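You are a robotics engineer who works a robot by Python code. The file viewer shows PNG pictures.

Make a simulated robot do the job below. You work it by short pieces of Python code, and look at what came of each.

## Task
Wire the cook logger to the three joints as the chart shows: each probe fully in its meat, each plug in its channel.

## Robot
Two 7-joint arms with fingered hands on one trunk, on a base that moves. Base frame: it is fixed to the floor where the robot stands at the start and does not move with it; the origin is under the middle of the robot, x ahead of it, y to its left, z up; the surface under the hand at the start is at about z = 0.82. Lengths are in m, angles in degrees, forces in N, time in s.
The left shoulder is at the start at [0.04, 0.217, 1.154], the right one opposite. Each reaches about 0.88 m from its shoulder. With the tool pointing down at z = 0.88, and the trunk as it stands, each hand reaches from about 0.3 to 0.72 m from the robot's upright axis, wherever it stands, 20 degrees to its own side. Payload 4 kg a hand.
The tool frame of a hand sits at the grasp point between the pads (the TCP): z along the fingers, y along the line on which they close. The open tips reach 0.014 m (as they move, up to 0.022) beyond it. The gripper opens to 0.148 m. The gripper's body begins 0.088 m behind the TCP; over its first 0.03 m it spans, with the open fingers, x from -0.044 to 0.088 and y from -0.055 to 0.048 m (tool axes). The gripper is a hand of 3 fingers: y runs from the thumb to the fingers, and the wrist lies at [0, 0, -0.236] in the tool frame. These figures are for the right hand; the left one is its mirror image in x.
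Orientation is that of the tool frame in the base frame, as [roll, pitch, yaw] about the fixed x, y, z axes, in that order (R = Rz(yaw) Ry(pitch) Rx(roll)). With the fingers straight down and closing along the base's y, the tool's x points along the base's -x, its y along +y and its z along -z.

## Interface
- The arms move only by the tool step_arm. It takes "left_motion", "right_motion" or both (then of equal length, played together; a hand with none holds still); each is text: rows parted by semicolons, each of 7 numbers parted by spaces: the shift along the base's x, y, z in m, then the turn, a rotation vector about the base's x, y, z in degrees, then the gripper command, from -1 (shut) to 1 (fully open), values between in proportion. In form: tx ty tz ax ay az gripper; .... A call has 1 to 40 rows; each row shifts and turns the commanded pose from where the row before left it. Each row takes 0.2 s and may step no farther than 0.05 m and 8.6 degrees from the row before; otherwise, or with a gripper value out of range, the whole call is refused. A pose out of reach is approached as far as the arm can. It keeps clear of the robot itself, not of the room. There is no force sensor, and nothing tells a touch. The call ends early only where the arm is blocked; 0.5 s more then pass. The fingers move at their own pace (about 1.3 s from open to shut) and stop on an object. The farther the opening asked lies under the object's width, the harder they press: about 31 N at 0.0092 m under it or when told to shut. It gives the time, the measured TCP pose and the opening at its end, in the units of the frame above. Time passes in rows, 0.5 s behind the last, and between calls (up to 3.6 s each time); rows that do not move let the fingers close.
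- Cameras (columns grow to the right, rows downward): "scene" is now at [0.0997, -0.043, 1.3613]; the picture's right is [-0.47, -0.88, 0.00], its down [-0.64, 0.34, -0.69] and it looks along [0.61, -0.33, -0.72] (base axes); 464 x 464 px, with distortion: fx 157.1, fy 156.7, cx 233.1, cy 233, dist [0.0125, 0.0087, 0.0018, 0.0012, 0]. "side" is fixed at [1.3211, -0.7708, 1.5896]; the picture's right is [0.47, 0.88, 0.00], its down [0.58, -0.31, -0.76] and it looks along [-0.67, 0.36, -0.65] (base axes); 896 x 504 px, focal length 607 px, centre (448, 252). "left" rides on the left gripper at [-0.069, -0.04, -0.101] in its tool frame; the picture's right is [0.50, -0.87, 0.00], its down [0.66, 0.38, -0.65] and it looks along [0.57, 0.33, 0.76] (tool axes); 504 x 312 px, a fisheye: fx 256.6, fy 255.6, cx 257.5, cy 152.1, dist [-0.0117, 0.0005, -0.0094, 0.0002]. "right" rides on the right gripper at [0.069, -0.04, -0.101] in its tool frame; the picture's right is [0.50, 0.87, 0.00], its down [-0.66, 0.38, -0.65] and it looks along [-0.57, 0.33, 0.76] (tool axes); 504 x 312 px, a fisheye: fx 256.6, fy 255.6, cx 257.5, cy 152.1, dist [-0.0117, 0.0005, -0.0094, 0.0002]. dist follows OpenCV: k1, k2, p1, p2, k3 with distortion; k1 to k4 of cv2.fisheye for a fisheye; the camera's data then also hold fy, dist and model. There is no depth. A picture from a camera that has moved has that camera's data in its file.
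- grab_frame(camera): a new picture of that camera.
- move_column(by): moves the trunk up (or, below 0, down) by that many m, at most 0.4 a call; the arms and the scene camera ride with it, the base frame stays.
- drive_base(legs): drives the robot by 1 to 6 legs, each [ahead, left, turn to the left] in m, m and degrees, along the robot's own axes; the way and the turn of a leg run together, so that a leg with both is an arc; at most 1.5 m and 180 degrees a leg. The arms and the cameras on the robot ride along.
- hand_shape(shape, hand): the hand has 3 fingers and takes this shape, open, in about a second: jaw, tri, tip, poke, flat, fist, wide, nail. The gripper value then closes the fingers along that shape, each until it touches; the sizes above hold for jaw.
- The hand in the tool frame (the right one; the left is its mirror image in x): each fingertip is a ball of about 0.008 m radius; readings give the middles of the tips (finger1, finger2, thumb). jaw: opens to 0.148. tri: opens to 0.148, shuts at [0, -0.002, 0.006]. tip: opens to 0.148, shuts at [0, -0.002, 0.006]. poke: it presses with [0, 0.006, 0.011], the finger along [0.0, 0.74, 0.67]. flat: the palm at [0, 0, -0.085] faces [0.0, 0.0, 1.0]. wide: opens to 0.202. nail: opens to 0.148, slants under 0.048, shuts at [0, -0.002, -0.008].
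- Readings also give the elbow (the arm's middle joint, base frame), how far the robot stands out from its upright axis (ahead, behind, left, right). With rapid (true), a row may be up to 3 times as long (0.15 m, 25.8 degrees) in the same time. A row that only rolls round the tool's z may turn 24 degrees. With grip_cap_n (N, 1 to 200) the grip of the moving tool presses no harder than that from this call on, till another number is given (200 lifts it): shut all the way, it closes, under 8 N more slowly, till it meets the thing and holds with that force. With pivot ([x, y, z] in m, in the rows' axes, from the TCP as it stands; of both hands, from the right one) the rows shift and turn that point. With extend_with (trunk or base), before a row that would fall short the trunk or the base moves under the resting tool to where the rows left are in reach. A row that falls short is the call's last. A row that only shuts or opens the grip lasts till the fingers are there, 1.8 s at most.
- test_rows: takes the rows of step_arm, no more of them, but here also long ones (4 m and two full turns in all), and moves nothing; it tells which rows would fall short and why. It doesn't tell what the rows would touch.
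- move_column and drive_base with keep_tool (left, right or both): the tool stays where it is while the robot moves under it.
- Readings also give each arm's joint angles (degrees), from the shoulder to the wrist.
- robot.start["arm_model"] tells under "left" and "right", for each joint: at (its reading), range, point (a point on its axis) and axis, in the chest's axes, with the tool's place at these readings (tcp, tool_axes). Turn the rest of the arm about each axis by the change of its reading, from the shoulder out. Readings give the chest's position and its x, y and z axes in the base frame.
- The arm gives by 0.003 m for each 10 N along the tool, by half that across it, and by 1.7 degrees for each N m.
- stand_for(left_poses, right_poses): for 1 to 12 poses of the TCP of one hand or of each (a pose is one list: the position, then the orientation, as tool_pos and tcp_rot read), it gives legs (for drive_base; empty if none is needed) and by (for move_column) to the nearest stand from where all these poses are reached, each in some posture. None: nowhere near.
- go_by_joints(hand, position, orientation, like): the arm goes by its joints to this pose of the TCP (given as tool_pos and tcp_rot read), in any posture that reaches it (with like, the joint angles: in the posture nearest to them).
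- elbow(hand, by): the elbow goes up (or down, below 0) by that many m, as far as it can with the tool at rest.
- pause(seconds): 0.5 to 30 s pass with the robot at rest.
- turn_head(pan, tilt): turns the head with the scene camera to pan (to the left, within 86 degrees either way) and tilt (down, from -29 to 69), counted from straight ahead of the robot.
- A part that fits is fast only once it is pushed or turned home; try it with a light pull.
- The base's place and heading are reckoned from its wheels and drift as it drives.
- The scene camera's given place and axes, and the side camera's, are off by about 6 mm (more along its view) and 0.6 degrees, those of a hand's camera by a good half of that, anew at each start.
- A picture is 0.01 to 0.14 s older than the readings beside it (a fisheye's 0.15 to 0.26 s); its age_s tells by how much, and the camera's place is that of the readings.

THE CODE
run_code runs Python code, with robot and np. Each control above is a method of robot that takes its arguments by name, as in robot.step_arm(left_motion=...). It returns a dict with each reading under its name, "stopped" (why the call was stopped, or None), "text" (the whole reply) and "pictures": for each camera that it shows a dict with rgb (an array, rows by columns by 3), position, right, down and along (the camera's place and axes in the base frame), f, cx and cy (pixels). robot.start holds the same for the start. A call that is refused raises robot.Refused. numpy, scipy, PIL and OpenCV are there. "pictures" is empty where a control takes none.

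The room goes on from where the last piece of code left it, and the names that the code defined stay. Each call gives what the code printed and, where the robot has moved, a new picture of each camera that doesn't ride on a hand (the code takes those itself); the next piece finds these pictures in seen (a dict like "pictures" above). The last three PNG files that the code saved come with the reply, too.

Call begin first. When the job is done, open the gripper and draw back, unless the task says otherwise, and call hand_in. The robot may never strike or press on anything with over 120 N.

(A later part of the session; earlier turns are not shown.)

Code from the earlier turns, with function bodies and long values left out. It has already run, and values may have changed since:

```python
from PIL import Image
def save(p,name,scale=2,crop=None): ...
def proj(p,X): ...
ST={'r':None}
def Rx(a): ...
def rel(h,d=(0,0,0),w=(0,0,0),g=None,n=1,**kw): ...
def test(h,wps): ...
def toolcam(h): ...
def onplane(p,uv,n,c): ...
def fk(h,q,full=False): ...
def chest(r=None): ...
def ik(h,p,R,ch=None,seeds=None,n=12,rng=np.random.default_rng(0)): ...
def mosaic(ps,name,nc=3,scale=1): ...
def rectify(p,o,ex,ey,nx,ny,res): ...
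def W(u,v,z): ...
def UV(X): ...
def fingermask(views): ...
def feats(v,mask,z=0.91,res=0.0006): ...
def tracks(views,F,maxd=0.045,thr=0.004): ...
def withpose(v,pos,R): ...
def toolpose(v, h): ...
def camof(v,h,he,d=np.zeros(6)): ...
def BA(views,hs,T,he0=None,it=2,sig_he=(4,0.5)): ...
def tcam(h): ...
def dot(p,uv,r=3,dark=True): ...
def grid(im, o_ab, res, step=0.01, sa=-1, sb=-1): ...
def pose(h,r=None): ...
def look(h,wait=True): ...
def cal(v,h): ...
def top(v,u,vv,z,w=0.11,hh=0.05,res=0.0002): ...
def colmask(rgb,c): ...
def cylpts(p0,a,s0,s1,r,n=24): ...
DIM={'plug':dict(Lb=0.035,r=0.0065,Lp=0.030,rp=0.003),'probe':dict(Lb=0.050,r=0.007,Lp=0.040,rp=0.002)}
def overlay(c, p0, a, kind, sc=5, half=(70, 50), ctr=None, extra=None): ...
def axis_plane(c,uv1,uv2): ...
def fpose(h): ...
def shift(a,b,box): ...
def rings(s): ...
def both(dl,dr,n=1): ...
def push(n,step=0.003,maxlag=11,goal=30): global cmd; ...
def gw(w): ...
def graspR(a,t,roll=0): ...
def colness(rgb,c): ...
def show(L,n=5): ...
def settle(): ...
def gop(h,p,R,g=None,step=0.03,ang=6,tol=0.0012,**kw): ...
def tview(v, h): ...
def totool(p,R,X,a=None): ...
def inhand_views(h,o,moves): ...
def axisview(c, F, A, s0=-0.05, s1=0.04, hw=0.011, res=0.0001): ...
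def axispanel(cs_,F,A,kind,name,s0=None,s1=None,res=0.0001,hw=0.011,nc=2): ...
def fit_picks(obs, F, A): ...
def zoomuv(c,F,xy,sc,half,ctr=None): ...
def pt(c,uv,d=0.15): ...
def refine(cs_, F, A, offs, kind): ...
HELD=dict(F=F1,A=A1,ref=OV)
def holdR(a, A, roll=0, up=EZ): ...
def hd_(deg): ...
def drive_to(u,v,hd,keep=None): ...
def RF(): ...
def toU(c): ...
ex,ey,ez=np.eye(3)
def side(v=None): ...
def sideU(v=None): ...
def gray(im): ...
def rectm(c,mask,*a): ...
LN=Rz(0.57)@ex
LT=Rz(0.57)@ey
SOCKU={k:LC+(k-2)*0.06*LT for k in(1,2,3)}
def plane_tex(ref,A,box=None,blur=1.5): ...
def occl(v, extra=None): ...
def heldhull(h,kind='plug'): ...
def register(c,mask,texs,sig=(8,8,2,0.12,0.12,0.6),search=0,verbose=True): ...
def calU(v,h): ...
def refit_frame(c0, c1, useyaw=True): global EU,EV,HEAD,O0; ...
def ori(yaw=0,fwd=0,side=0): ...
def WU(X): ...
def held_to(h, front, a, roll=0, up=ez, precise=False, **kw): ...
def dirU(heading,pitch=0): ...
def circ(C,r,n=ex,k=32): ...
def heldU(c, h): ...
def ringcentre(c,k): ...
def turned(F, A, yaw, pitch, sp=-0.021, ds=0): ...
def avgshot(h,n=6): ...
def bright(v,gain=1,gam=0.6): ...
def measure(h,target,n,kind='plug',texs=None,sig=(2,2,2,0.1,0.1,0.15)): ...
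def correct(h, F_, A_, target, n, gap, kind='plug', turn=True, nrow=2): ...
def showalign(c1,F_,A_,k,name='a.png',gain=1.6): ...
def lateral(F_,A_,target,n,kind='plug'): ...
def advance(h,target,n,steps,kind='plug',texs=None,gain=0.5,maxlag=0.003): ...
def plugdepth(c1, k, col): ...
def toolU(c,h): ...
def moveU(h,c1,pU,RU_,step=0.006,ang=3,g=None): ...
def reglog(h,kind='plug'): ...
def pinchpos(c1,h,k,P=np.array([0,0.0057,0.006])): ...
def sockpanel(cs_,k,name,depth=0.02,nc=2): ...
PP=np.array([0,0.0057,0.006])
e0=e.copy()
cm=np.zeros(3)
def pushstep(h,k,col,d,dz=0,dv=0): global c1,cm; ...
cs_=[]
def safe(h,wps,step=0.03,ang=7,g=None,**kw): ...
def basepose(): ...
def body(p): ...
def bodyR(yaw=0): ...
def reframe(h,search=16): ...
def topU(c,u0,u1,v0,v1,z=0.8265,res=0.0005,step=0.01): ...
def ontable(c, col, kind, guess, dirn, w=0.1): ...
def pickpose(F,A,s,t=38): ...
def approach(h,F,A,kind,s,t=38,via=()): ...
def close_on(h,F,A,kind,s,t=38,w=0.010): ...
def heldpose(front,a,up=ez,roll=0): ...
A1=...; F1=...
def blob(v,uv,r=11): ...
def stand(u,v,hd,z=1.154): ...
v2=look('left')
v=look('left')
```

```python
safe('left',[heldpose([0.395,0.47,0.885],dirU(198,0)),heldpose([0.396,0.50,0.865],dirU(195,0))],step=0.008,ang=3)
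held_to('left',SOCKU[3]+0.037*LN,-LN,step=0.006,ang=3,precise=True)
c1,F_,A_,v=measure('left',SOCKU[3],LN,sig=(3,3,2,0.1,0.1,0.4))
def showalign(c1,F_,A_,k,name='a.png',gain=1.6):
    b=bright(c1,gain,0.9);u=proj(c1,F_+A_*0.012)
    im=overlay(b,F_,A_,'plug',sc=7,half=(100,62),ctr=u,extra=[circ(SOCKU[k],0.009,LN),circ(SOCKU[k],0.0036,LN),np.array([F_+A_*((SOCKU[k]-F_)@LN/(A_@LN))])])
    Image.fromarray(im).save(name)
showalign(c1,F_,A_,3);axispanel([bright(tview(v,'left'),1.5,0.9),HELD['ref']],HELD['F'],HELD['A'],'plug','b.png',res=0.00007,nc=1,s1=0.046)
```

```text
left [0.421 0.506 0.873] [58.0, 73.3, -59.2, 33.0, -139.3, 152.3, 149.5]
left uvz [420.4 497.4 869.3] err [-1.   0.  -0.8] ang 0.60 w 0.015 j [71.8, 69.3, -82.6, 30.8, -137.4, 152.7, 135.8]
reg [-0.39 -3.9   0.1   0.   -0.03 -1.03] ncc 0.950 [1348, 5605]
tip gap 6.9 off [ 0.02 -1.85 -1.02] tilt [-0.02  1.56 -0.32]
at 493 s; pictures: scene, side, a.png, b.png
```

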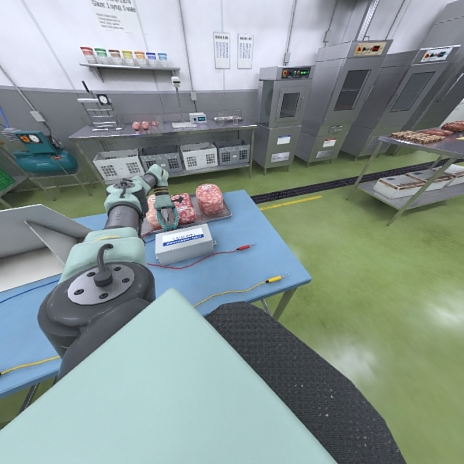

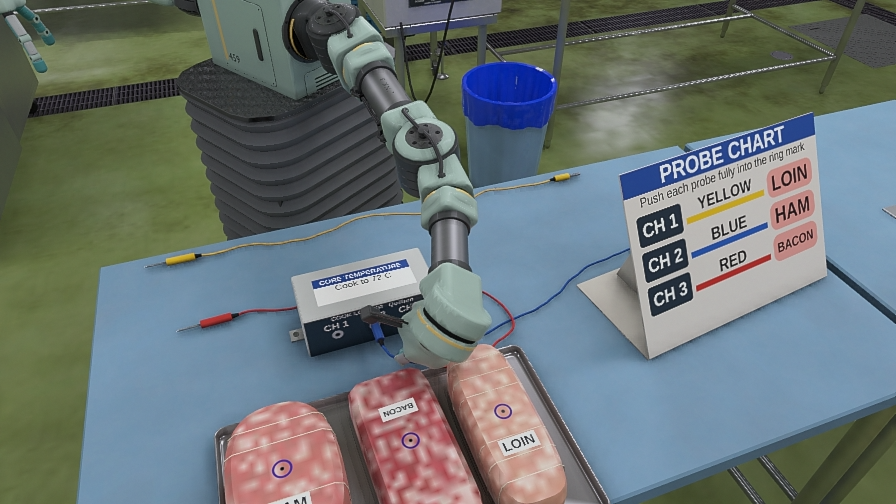

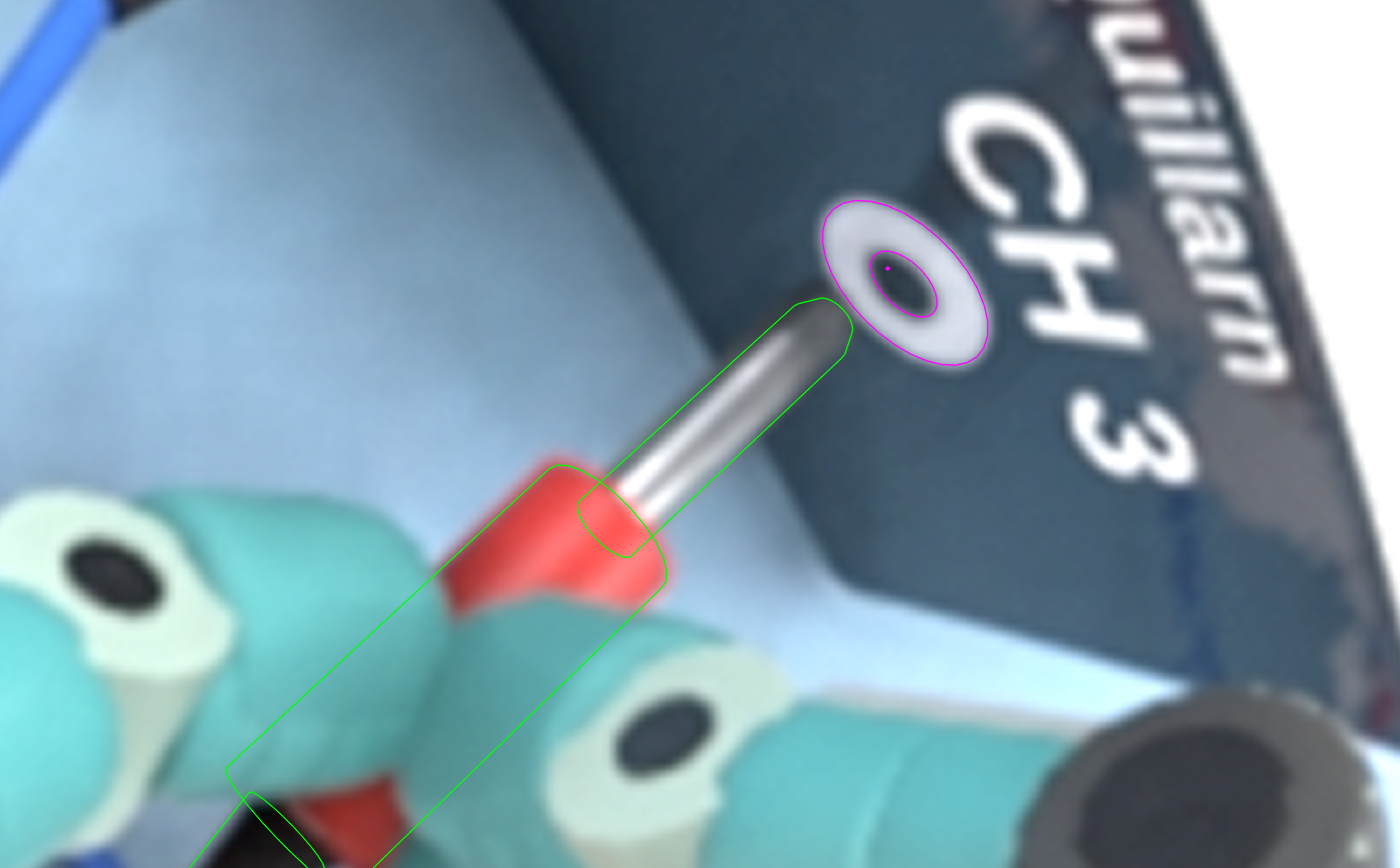

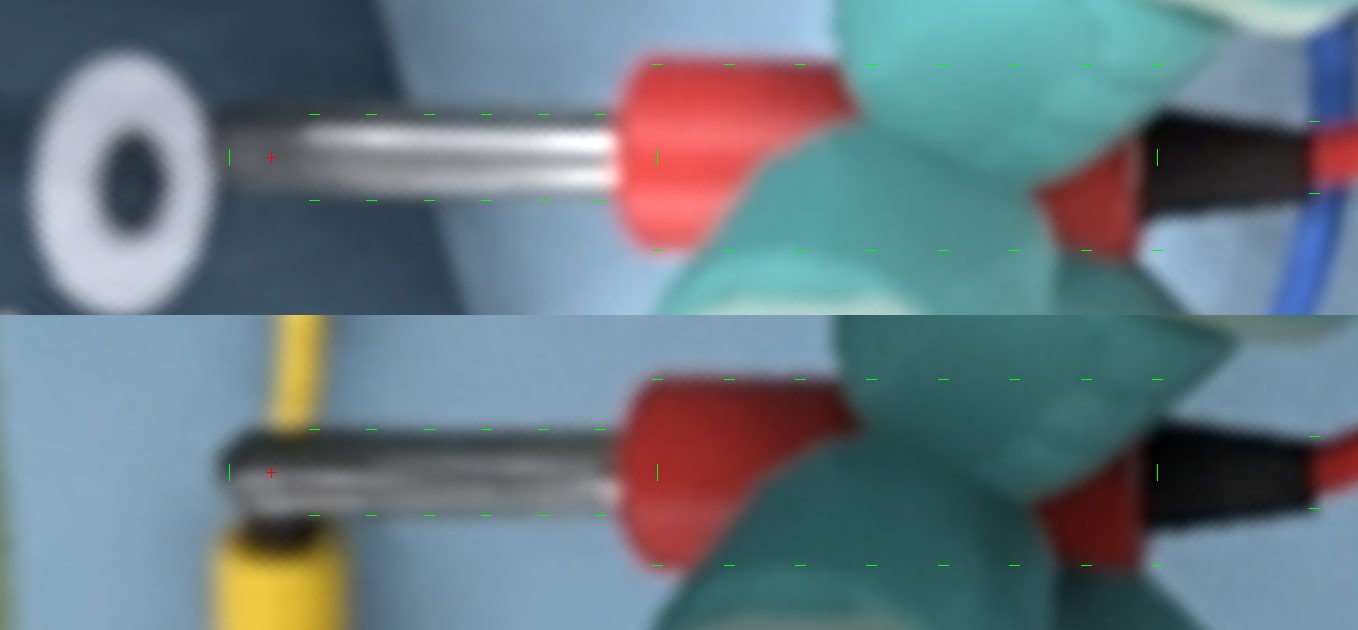

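```python
refit_frame(calU(v,'left'),c1)
HELD['F'],HELD['A']=turned(F1,A1,-0.8,0)
c1,F_,A_,v=measure('left',SOCKU[3],LN)
correct('left',F_,A_,SOCKU[3],LN,0.004)
def centre(h,target,n,kind='plug',texs=None,gap=0.0025,tol=0.0005):
    for i in range(5):
        c1,F_,A_,v=measure(h,target,n,kind,texs)
        if lateral(F_,A_,target,n,kind)<tol: break
        e=F_+A_*DIM[kind]['Lp']-target;d=-(e-n*gap)*0.8
        rel(h,RF()@d,n=2);settle()
    return c1,F_,A_,v
c1,F_,A_,v=centre('left',SOCKU[3],LN);P1=bright(tview(v,'left'),1.5,0.9)
gap=(F_+A_*0.03-SOCKU[3])@LN
if lateral(F_,A_,SOCKU[3],LN)<0.0007:
    rel('left',-RF()@LN*(gap+0.0035),n=4);settle();c1,F_,A_,v=measure('left',SOCKU[3],LN);print(ST['r']['left_fingertips'])
showalign(c1,F_,A_,3);axispanel([P1,bright(tview(v,'left'),1.5,0.9)],HELD['F'],HELD['A'],'plug','b.png',res=0.00006,nc=1,s1=0.046)
```

```text
frame [ 0.2868 -0.9492  0.    ] -7.224752049472338
reg [-0.06 -0.12  0.08  0.02 -0.03 -0.05] ncc 0.950 [1346, 5591]
tip gap 6.9 off [ 0.03 -2.57 -1.02] tilt [-0.01  0.81 -0.32]
reg [-1.84  0.24 -0.62 -0.01 -0.1  -0.08] ncc 0.948 [1343, 5404]
tip gap 4.2 off [ 0.01 -0.97 -0.04] tilt [-0.    0.01 -0.03]
reg [-2.2   0.38 -0.07  0.03 -0.08 -0.12] ncc 0.948 [1255, 5291]
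tip gap 2.9 off [-0.01  0.95 -0.26] tilt [-0.    0.03  0.  ]
reg [-2.1  -0.06 -1.18  0.03 -0.04 -0.09] ncc 0.948 [1336, 5321]
tip gap 2.2 off [ 0.   -0.17  0.2 ] tilt [ 0.   -0.01  0.02]
reg [-1.18  0.95 -0.2   0.02 -0.07 -0.05] ncc 0.951 [1432, 5236]
tip gap -4.0 off [-0.    0.43  0.27] tilt [-0.    0.03  0.02]
[[-0.0113, 0.0024, 0.0036], [0.0117, 0.0014, 0.0036], [-0.0004, -0.0056, 0.0002]]
at 498 s; pictures: scene, side, a.png, b.png
```

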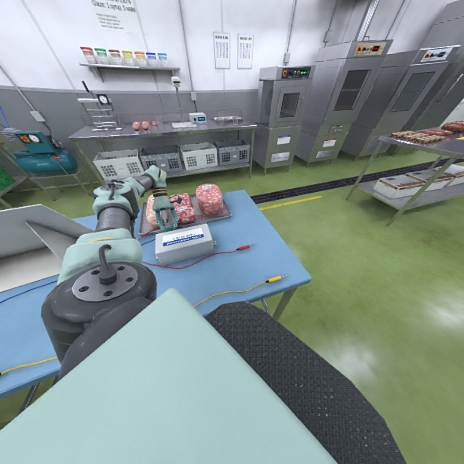

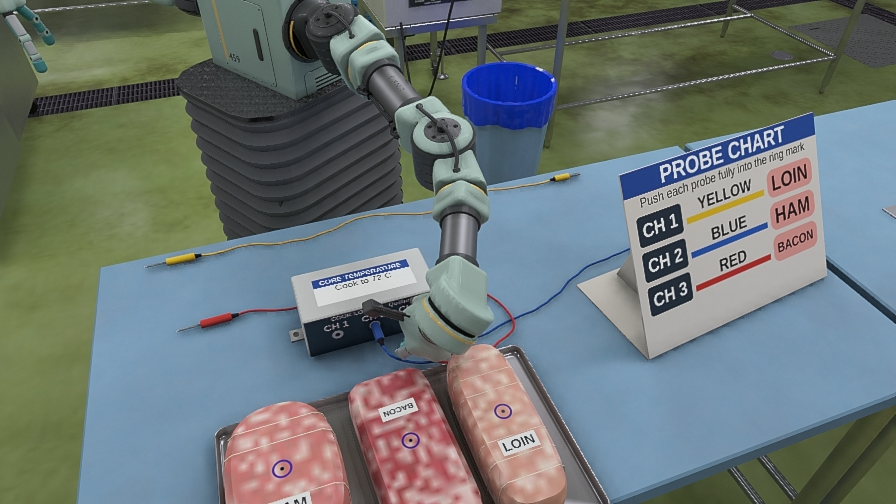

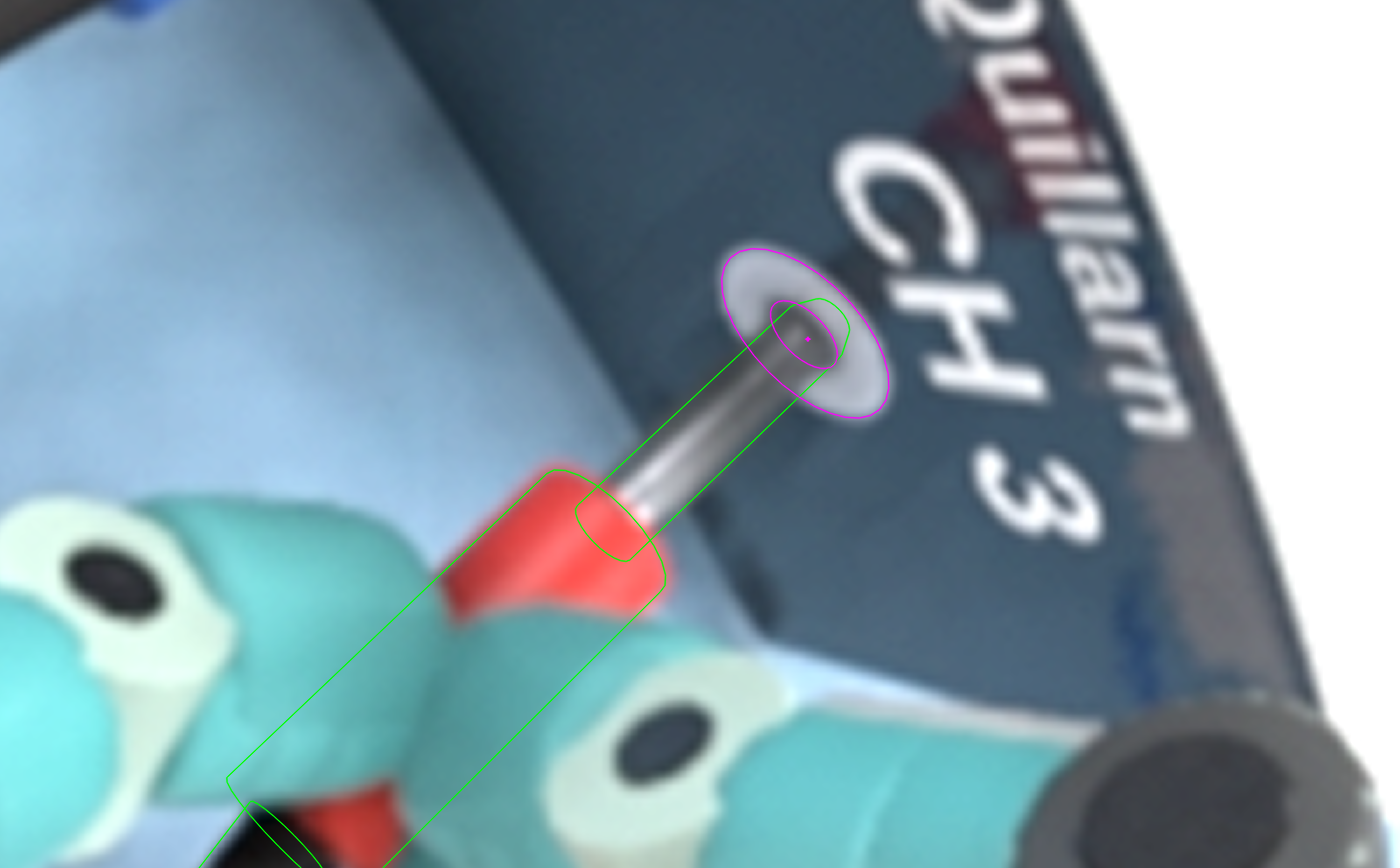

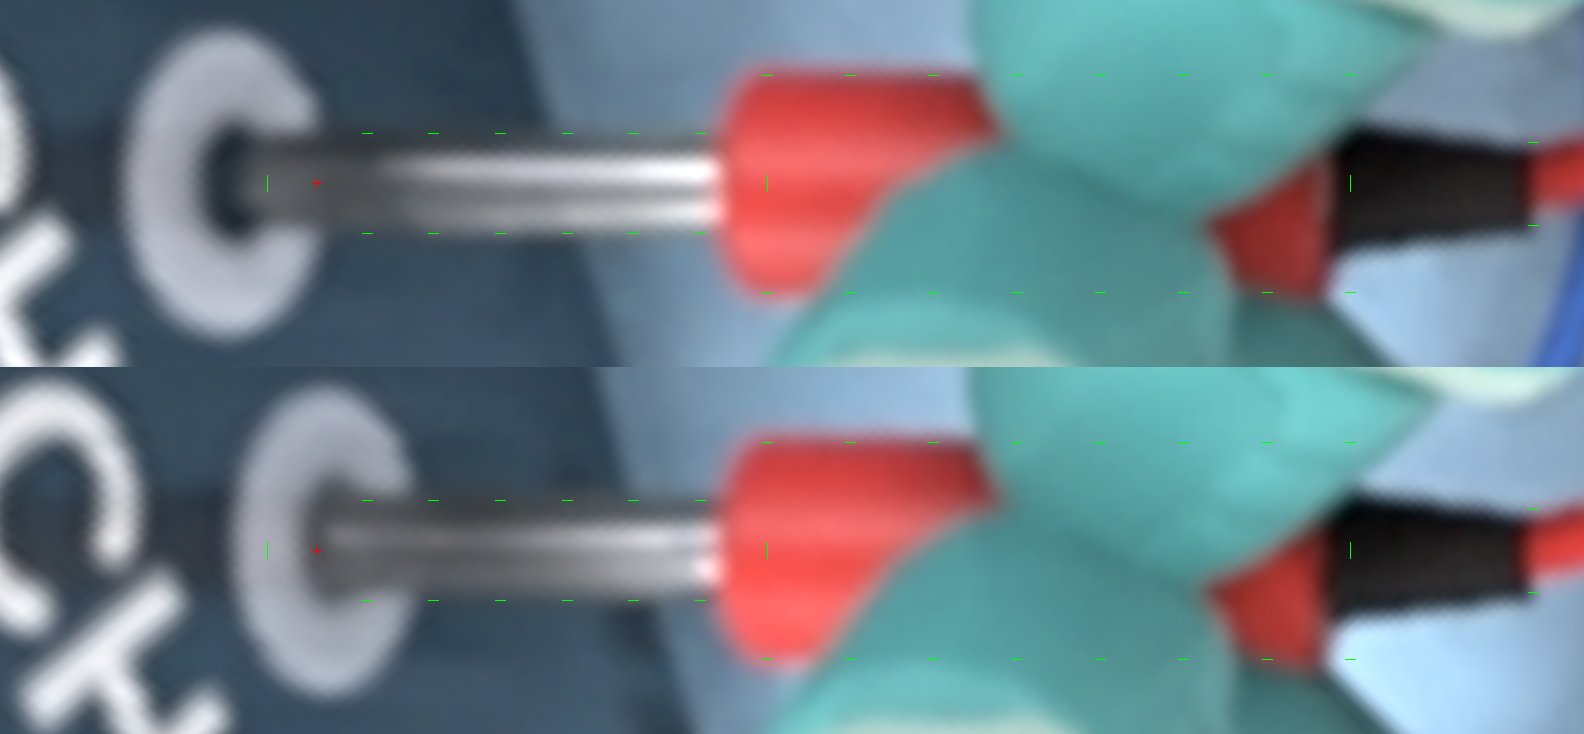

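```python
c1,F_,A_,out=advance('left',SOCKU[3]+0.0006*ez,LN,[0.005,0.005,0.005,0.004],gain=0.6)
print(plugdepth(c1,3,'red'))
axispanel([bright(tview(v,'left'),1.5,0.9) for v in out],HELD['F'],HELD['A'],'plug','b.png',res=0.0001,nc=2,s1=0.03,s0=-0.056)
```

```text
reg [-1.18  0.95 -0.19  0.02 -0.07 -0.05] ncc 0.951 [1432, 5236]
tip gap -4.0 off [-0.    0.43 -0.33] tilt [-0.    0.03  0.02]
reg [-1.02  0.58 -0.43 -0.   -0.06 -0.08] ncc 0.947 [1575, 5411]
tip gap -8.2 off [ 0.   -0.32  0.12] tilt [-0.    0.02 -0.03]
   asked 5.0 moved 4.2 [[-0.0113, 0.0024, 0.0036], [0.0117, 0.0014, 0.0036], [-0.0004, -0.0056, 0.0002]]
reg [-1.87  0.49 -0.9  -0.02 -0.07 -0.09] ncc 0.929 [1608, 5401]
tip gap -11.3 off [-0.    0.23  0.01] tilt [-0.    0.03 -0.16]
   asked 5.0 moved 3.1 [[-0.0113, 0.0024, 0.0036], [0.0108, 0.0025, 0.0048], [-0.0004, -0.0056, 0.0002]]
reg [-1.01  0.74 -0.42 -0.03 -0.03 -0.13] ncc 0.887 [1718, 5504]
tip gap -16.9 off [-0.    0.29  0.17] tilt [-0.    0.09 -0.11]
   asked 5.0 moved 5.6 [[-0.0113, 0.0024, 0.0036], [0.0108, 0.0025, 0.0048], [-0.0004, -0.0056, 0.0002]]
reg [-1.04  0.18  0.41 -0.09 -0.08 -0.19] ncc 0.866 [1791, 5484]
tip gap -20.3 off [-0.    0.4   0.09] tilt [-0.    0.02 -0.05]
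   asked 4.0 moved 3.4 [[-0.011, 0.0028, 0.0042], [0.0117, 0.003, 0.0043], [0.0001, -0.004, 0.0]]
(np.float64(23.8), np.float64(19.8))
at 505 s; pictures: scene, side, b.png
```

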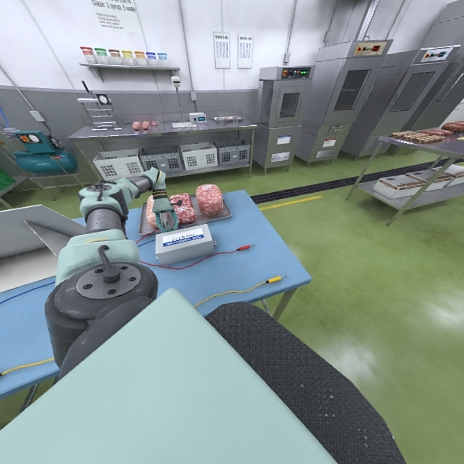

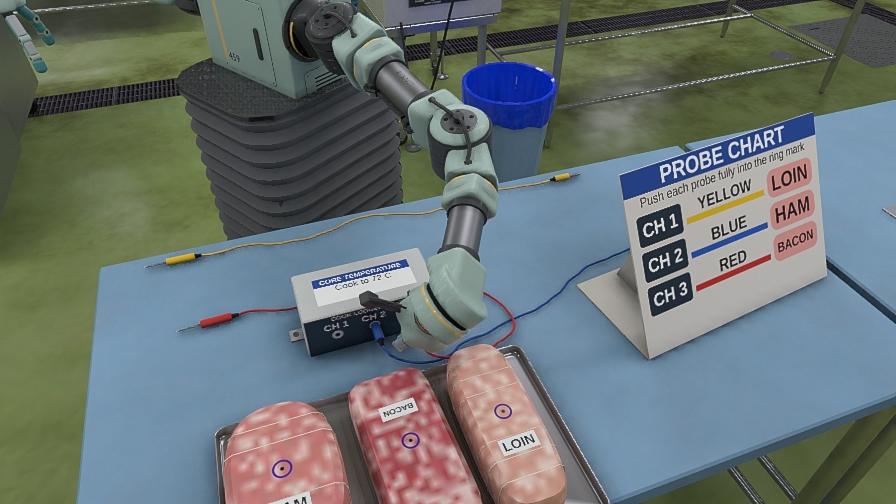

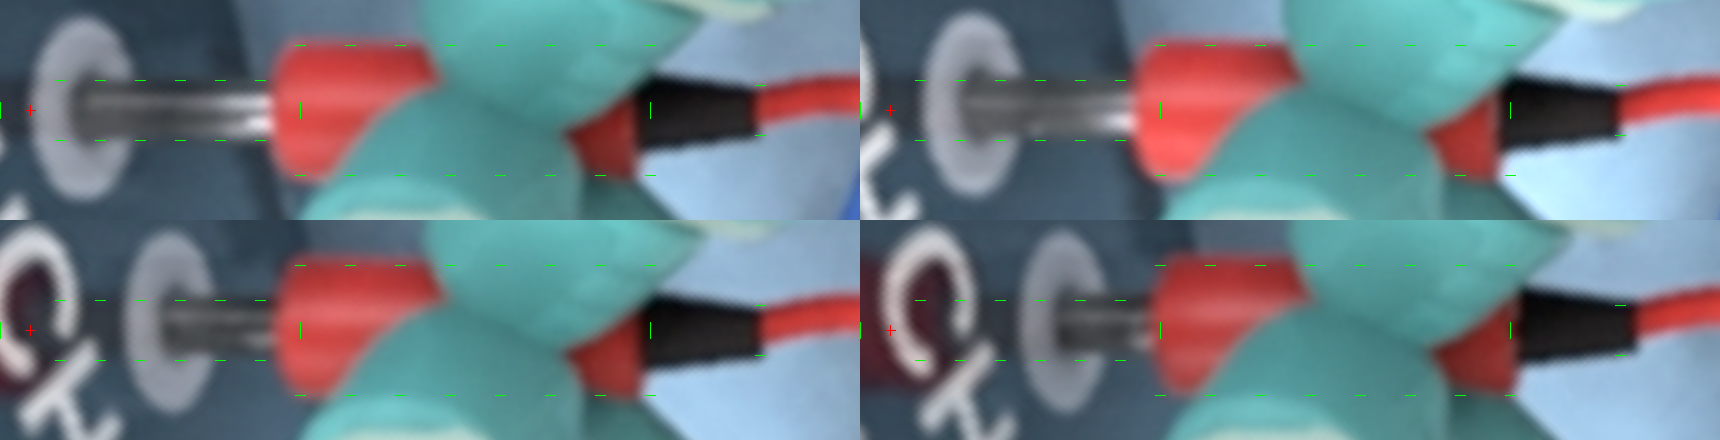

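```python
def regrip_plug(h,k,col,t=39):
    global c1,e0,cm,cs_
    Lo=RF()@LN
    rel(h,Lo*0.003,n=2);rel(h,g=gw(0.021));settle();rel(h,Lo*0.012,n=3);settle();c1,v=reglog(h);dp=plugdepth(c1,k,col);print('depth',dp)
    dep=float(np.clip(dp[1],12,24)) if dp else 19.
    Rk=graspR(-LN,t);goal=np.array([65-dep+7.0,0,-0.5]);tU=SOCKU[k]+goal[0]/1000*LN+goal[2]/1000*ez-Rk@PP
    t_=test(h,[(WU(tU),RF()@Rk)]);print(t_.split('\n')[0])
    if not t_.startswith('every'): return
    for i in range(4):
        moveU(h,c1,tU,Rk,ang=2);c1,v=reglog(h);e=pinchpos(c1,h,k);print(e.round(1),ST['r'][h+'_joint angles'])
        if np.abs(e-goal).max()<0.8: break
    e0=e.copy();cm=np.zeros(3);cs_=[c1];print('depth',plugdepth(c1,k,col))
    rel(h,g=-1);settle();c1,v=reglog(h);cs_.append(c1);print((pinchpos(c1,h,k)-e0).round(1),ST['r'][h+'_width'],ST['r'][h+'_fingertips'],plugdepth(c1,k,col))
    sockpanel(cs_,k,'b.png',dep/1000)
regrip_plug('left',3,'red')
```

```text
depth (np.float64(18.2), np.float64(18.8))
every row is in reach
[52.5  1.6 -0.6] [70.1, 71.5, -83.5, 34.7, -131.4, 150.7, 140.2]
[53.7 -0.5 -0.5] [71.2, 69.9, -85.9, 31.2, -132.2, 152.7, 136.4]
depth (np.float64(18.2), np.float64(18.6))
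[-0.1  0.6  1.2] 0.0067 [[-0.0059, 0.0032, 0.0039], [0.0075, 0.0029, 0.0056], [-0.0006, -0.007, 0.0029]] None
at 515 s; pictures: scene, side, b.png
```

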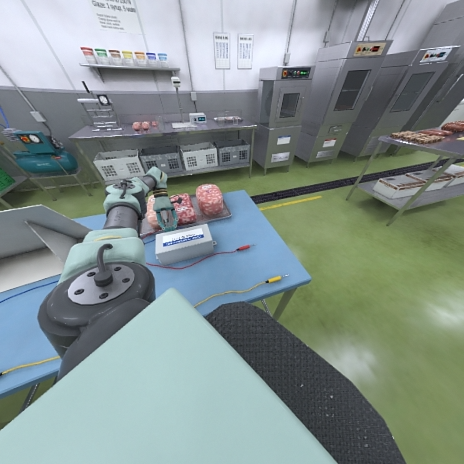

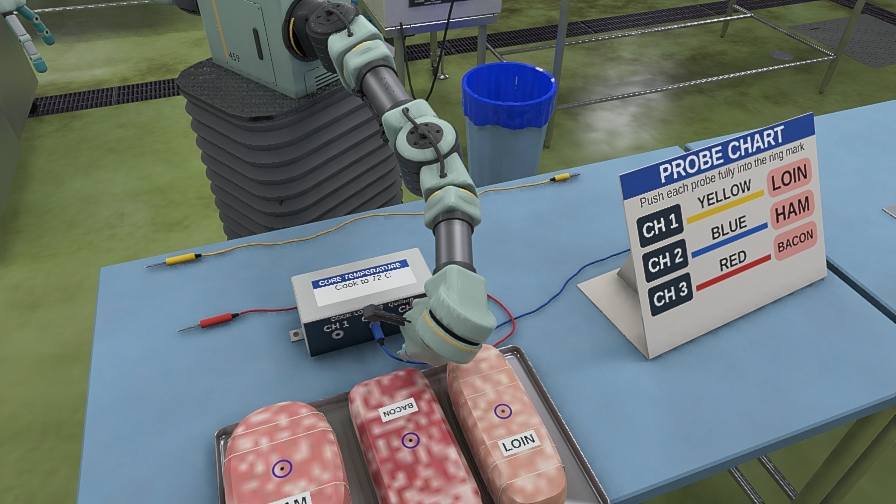

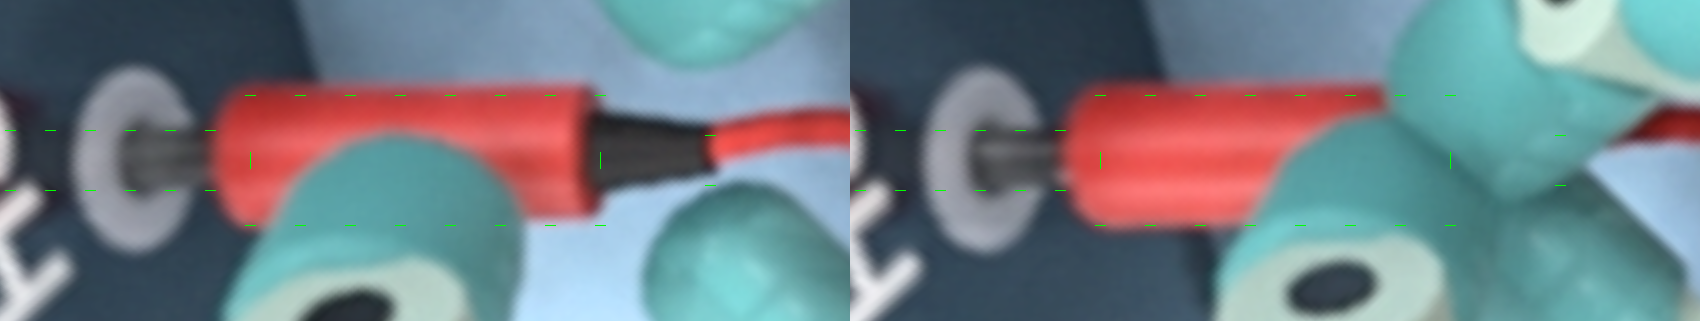

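```python
def regrip2(h,k,col,goal,dep,t=39):
    global c1,e0,cm,cs_
    rel(h,g=gw(0.021));settle();c1,v=reglog(h)
    Rk=graspR(-LN,t);goal=np.array(goal,float);tU=SOCKU[k]+goal[0]/1000*LN+goal[1]/1000*LT+goal[2]/1000*ez-Rk@PP
    for i in range(5):
        e=pinchpos(c1,h,k);print(e.round(1))
        if np.abs(e-goal).max()<0.7: break
        d=(goal-e)*0.8/1000;rel(h,RF()@(d[0]*LN+d[1]*LT+d[2]*ez),n=2);settle();c1,v=reglog(h)
    e0=pinchpos(c1,h,k);cm=np.zeros(3);cs_=[c1]
    rel(h,g=-1);settle();c1,v=reglog(h);cs_.append(c1);print((pinchpos(c1,h,k)-e0).round(1),ST['r'][h+'_width'],ST['r'][h+'_fingertips'],plugdepth(c1,k,col))
    sockpanel(cs_,k,'b.png',dep/1000)
regrip2('left',3,'red',[52.8,-0.3,-2.5],18.6)
```

```text
[53.4 -0.4 -0.3]
[53.6 -0.1 -1.9]
[52.3 -0.5 -2.4]
[1.1 0.5 1.6] 0.0106 [[-0.0073, 0.0023, 0.0036], [0.008, 0.0024, 0.0054], [0.0006, -0.0083, 0.002]] (np.float64(18.2), np.float64(17.2))
at 520 s; pictures: scene, side, b.png
```

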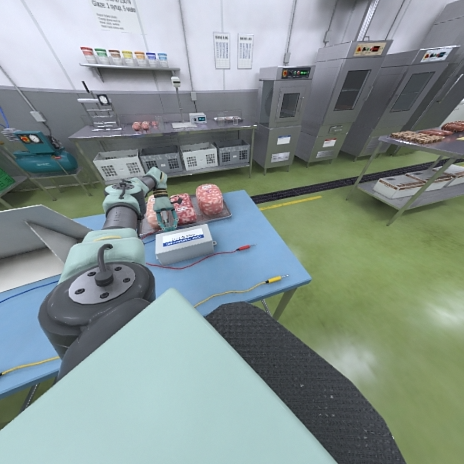

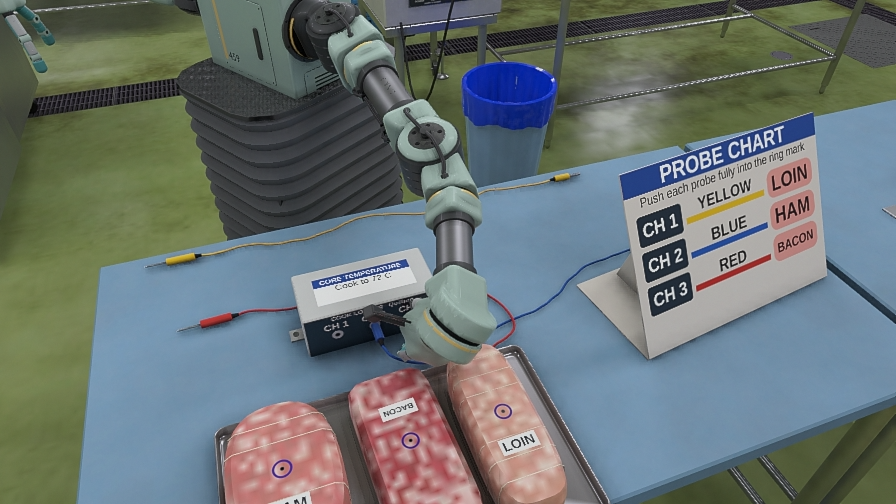

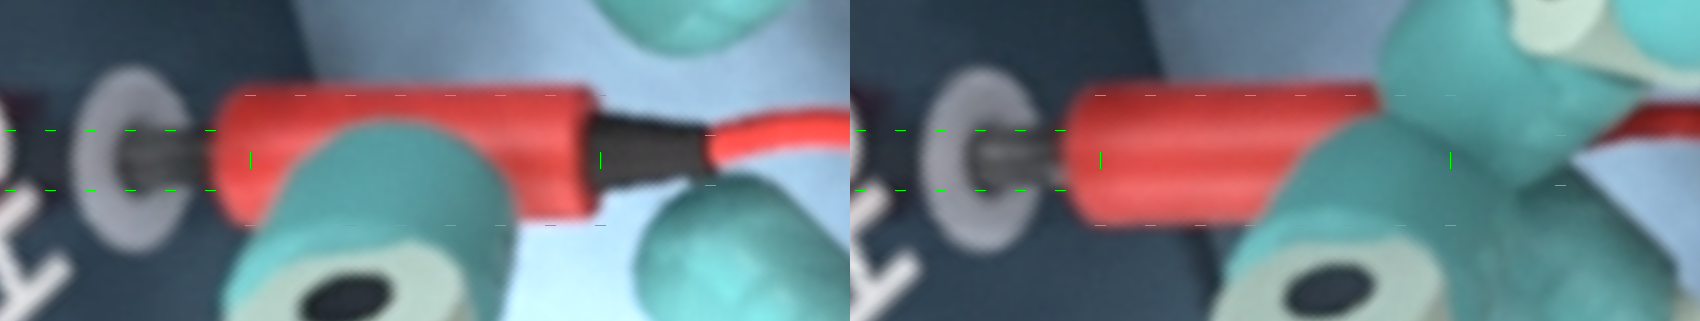

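```python
g=pushstep('left',3,'red',0,2.0,0)
g=pushstep('left',3,'red',2,0,0)
g=pushstep('left',3,'red',2,0,0)
sockpanel(cs_[-4:],3,'b.png',0.0186)
```

```text
at [52.7  0.6 -0.3] give [0.4 1.1 0.1] depth (np.float64(23.6), np.float64(17.4)) [[-0.0074, 0.002, 0.0048], [0.0082, 0.0035, 0.0043], [0.0001, -0.0124, 0.0025]]
at [52.1  0.6 -0.1] give [1.8 1.1 0.4] depth (np.float64(24.2), np.float64(17.2)) [[-0.0077, 0.0038, 0.0041], [0.0082, 0.0035, 0.0043], [0.0001, -0.0124, 0.0025]]
at [50.9  0.5  0.8] give [2.5 1.1 1.3] depth (np.float64(25.6), np.float64(17.4)) [[-0.0078, 0.0042, 0.0044], [0.0088, 0.0043, 0.005], [0.0001, -0.0124, 0.0025]]
at 528 s; pictures: scene, side, b.png
```

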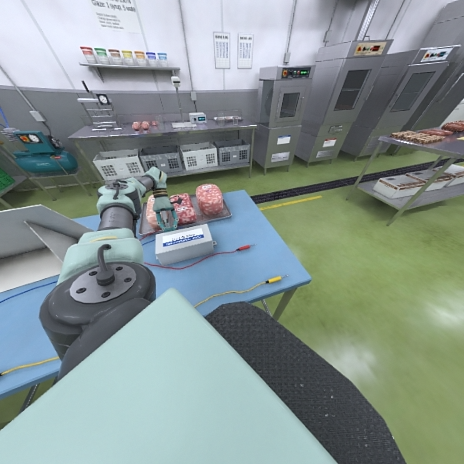

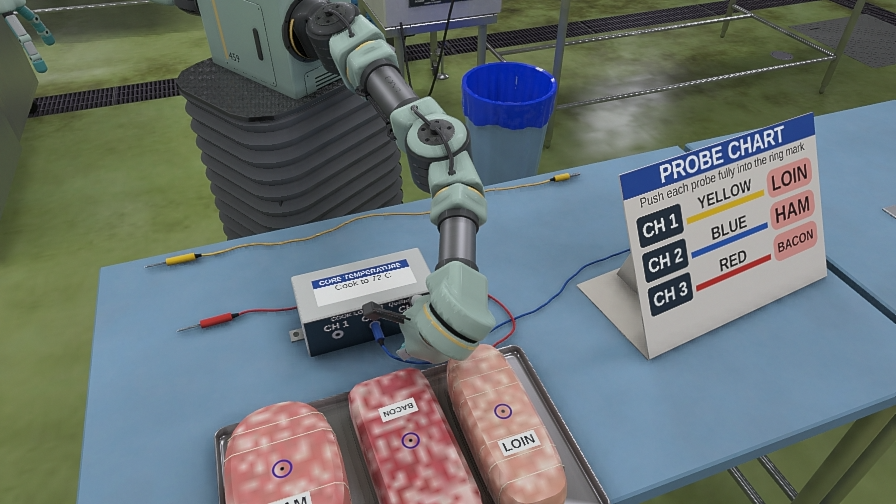

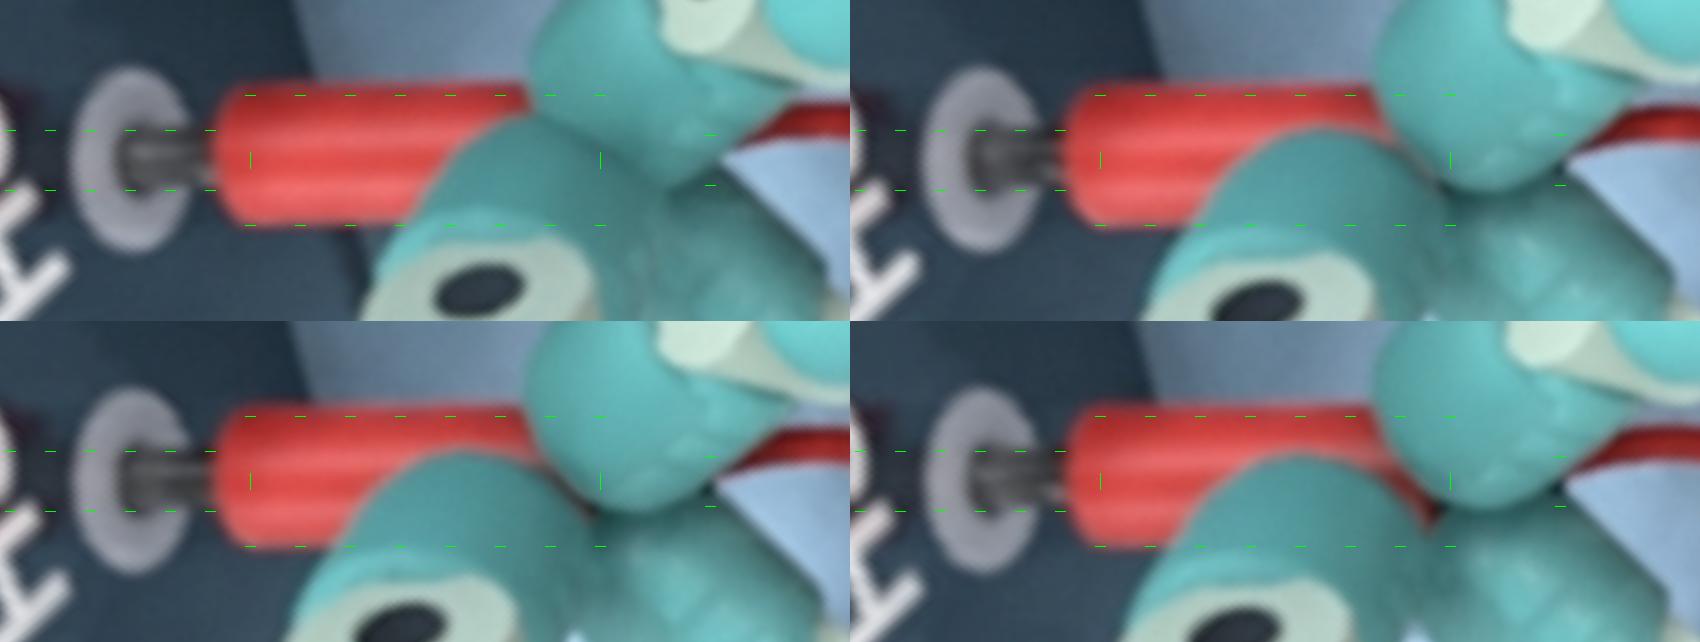

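```python
g=pushstep('left',3,'red',1,1.5,0.5)
g=pushstep('left',3,'red',1.5,0,0)
sockpanel(cs_[-4:],3,'b.png',0.0186)
```

```text
at [50.1  0.5  1.9] give [2.8 0.5 0.9] depth (np.float64(27.6), np.float64(17.4)) [[-0.0083, 0.0046, 0.0048], [0.0088, 0.0043, 0.005], [0.0001, -0.0124, 0.0025]]
at [49.   0.8  2.4] give [3.2 0.8 1.4] depth (np.float64(29.4), np.float64(17.8)) [[-0.0072, 0.0056, 0.0053], [0.0089, 0.0071, 0.0058], [0.0001, -0.0124, 0.0025]]
at 535 s; pictures: scene, side, b.png
```

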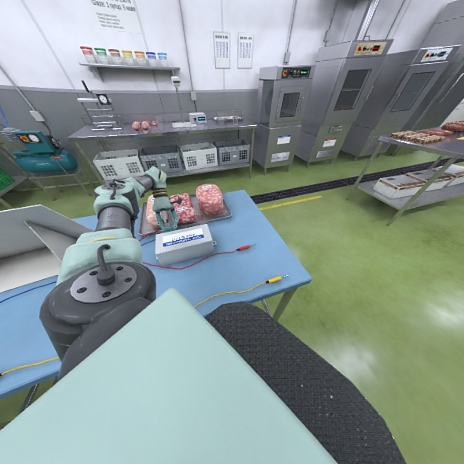

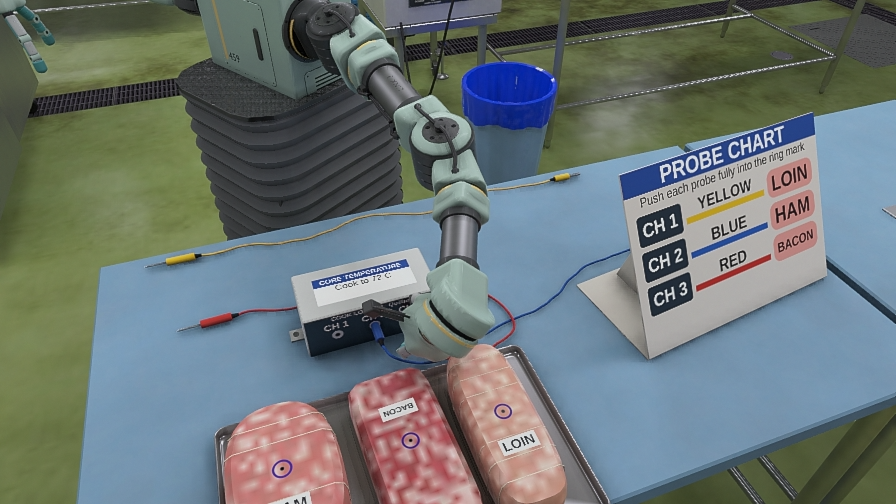

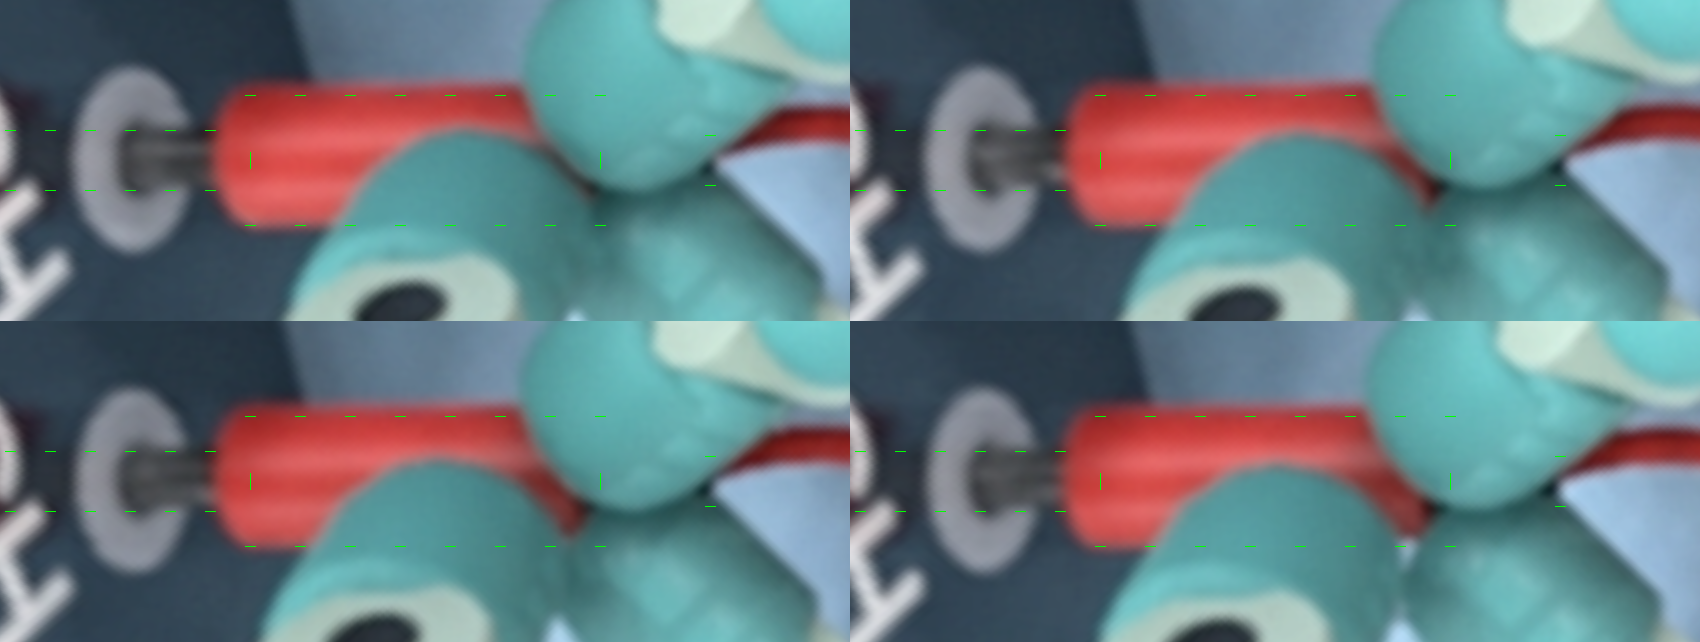

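```python
g=pushstep('left',3,'red',1.5,0.5,0.3)
sockpanel(cs_[-2:],3,'b.png',0.0186)
save(cs_[-1],'a.png',2)
```

```text
at [48.4  0.9  3. ] give [4.1 0.7 1.4] depth (np.float64(30.6), np.float64(18.0)) [[-0.0079, 0.0072, 0.0057], [0.0084, 0.0062, 0.0055], [0.0001, -0.0124, 0.0025]]
at 539 s; pictures: scene, side, b.png, a.png
```

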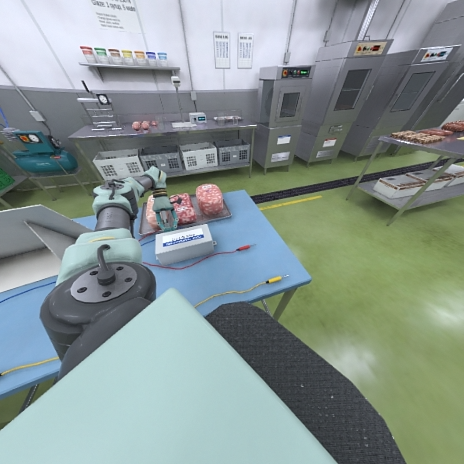

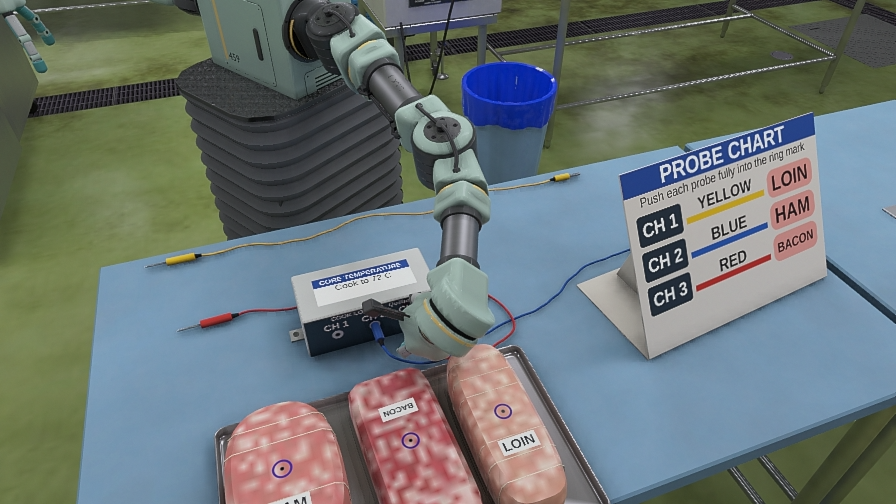

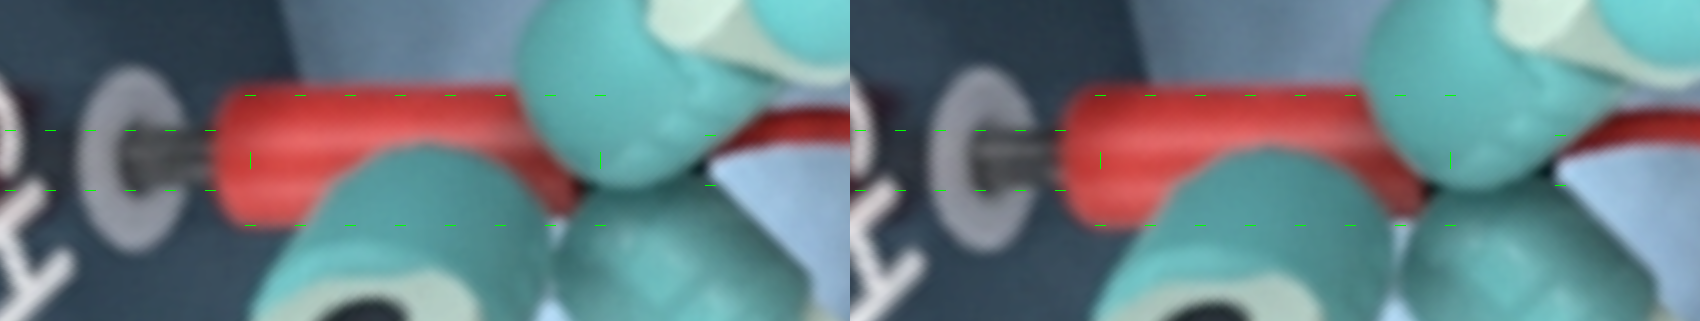

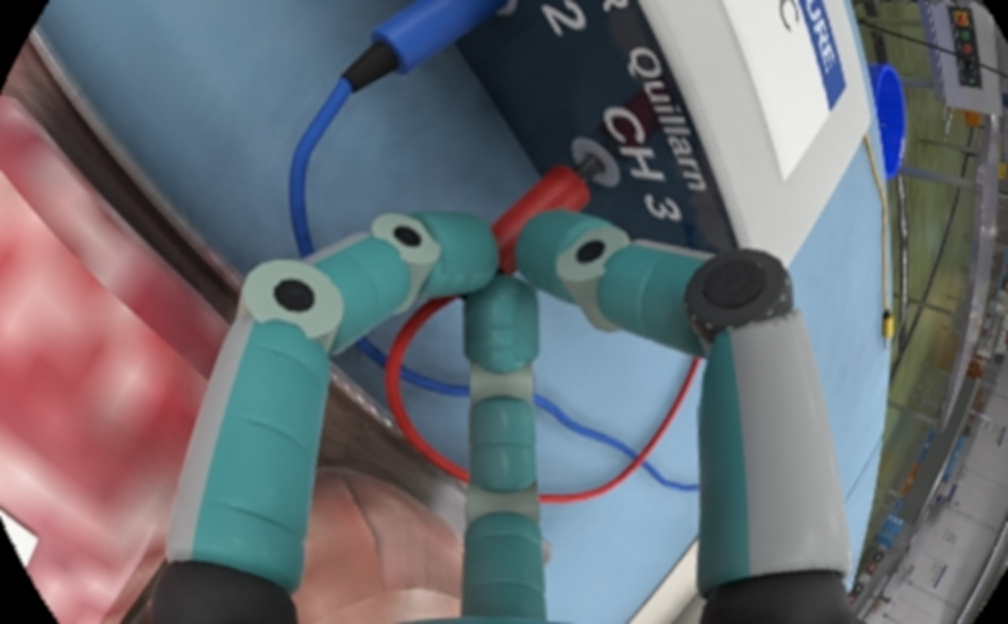

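```python
g=pushstep('left',3,'red',1.5,0.8,0.3)
sockpanel(cs_[-2:],3,'b.png',0.0186)
```

```text
at [47.1  1.5  3.6] give [4.2 1.  1.3] depth (np.float64(34.4), np.float64(17.2)) [[-0.009, 0.0072, 0.005], [0.0084, 0.0062, 0.0055], [0.0001, -0.0124, 0.0025]]
at 543 s; pictures: scene, side, b.png
```

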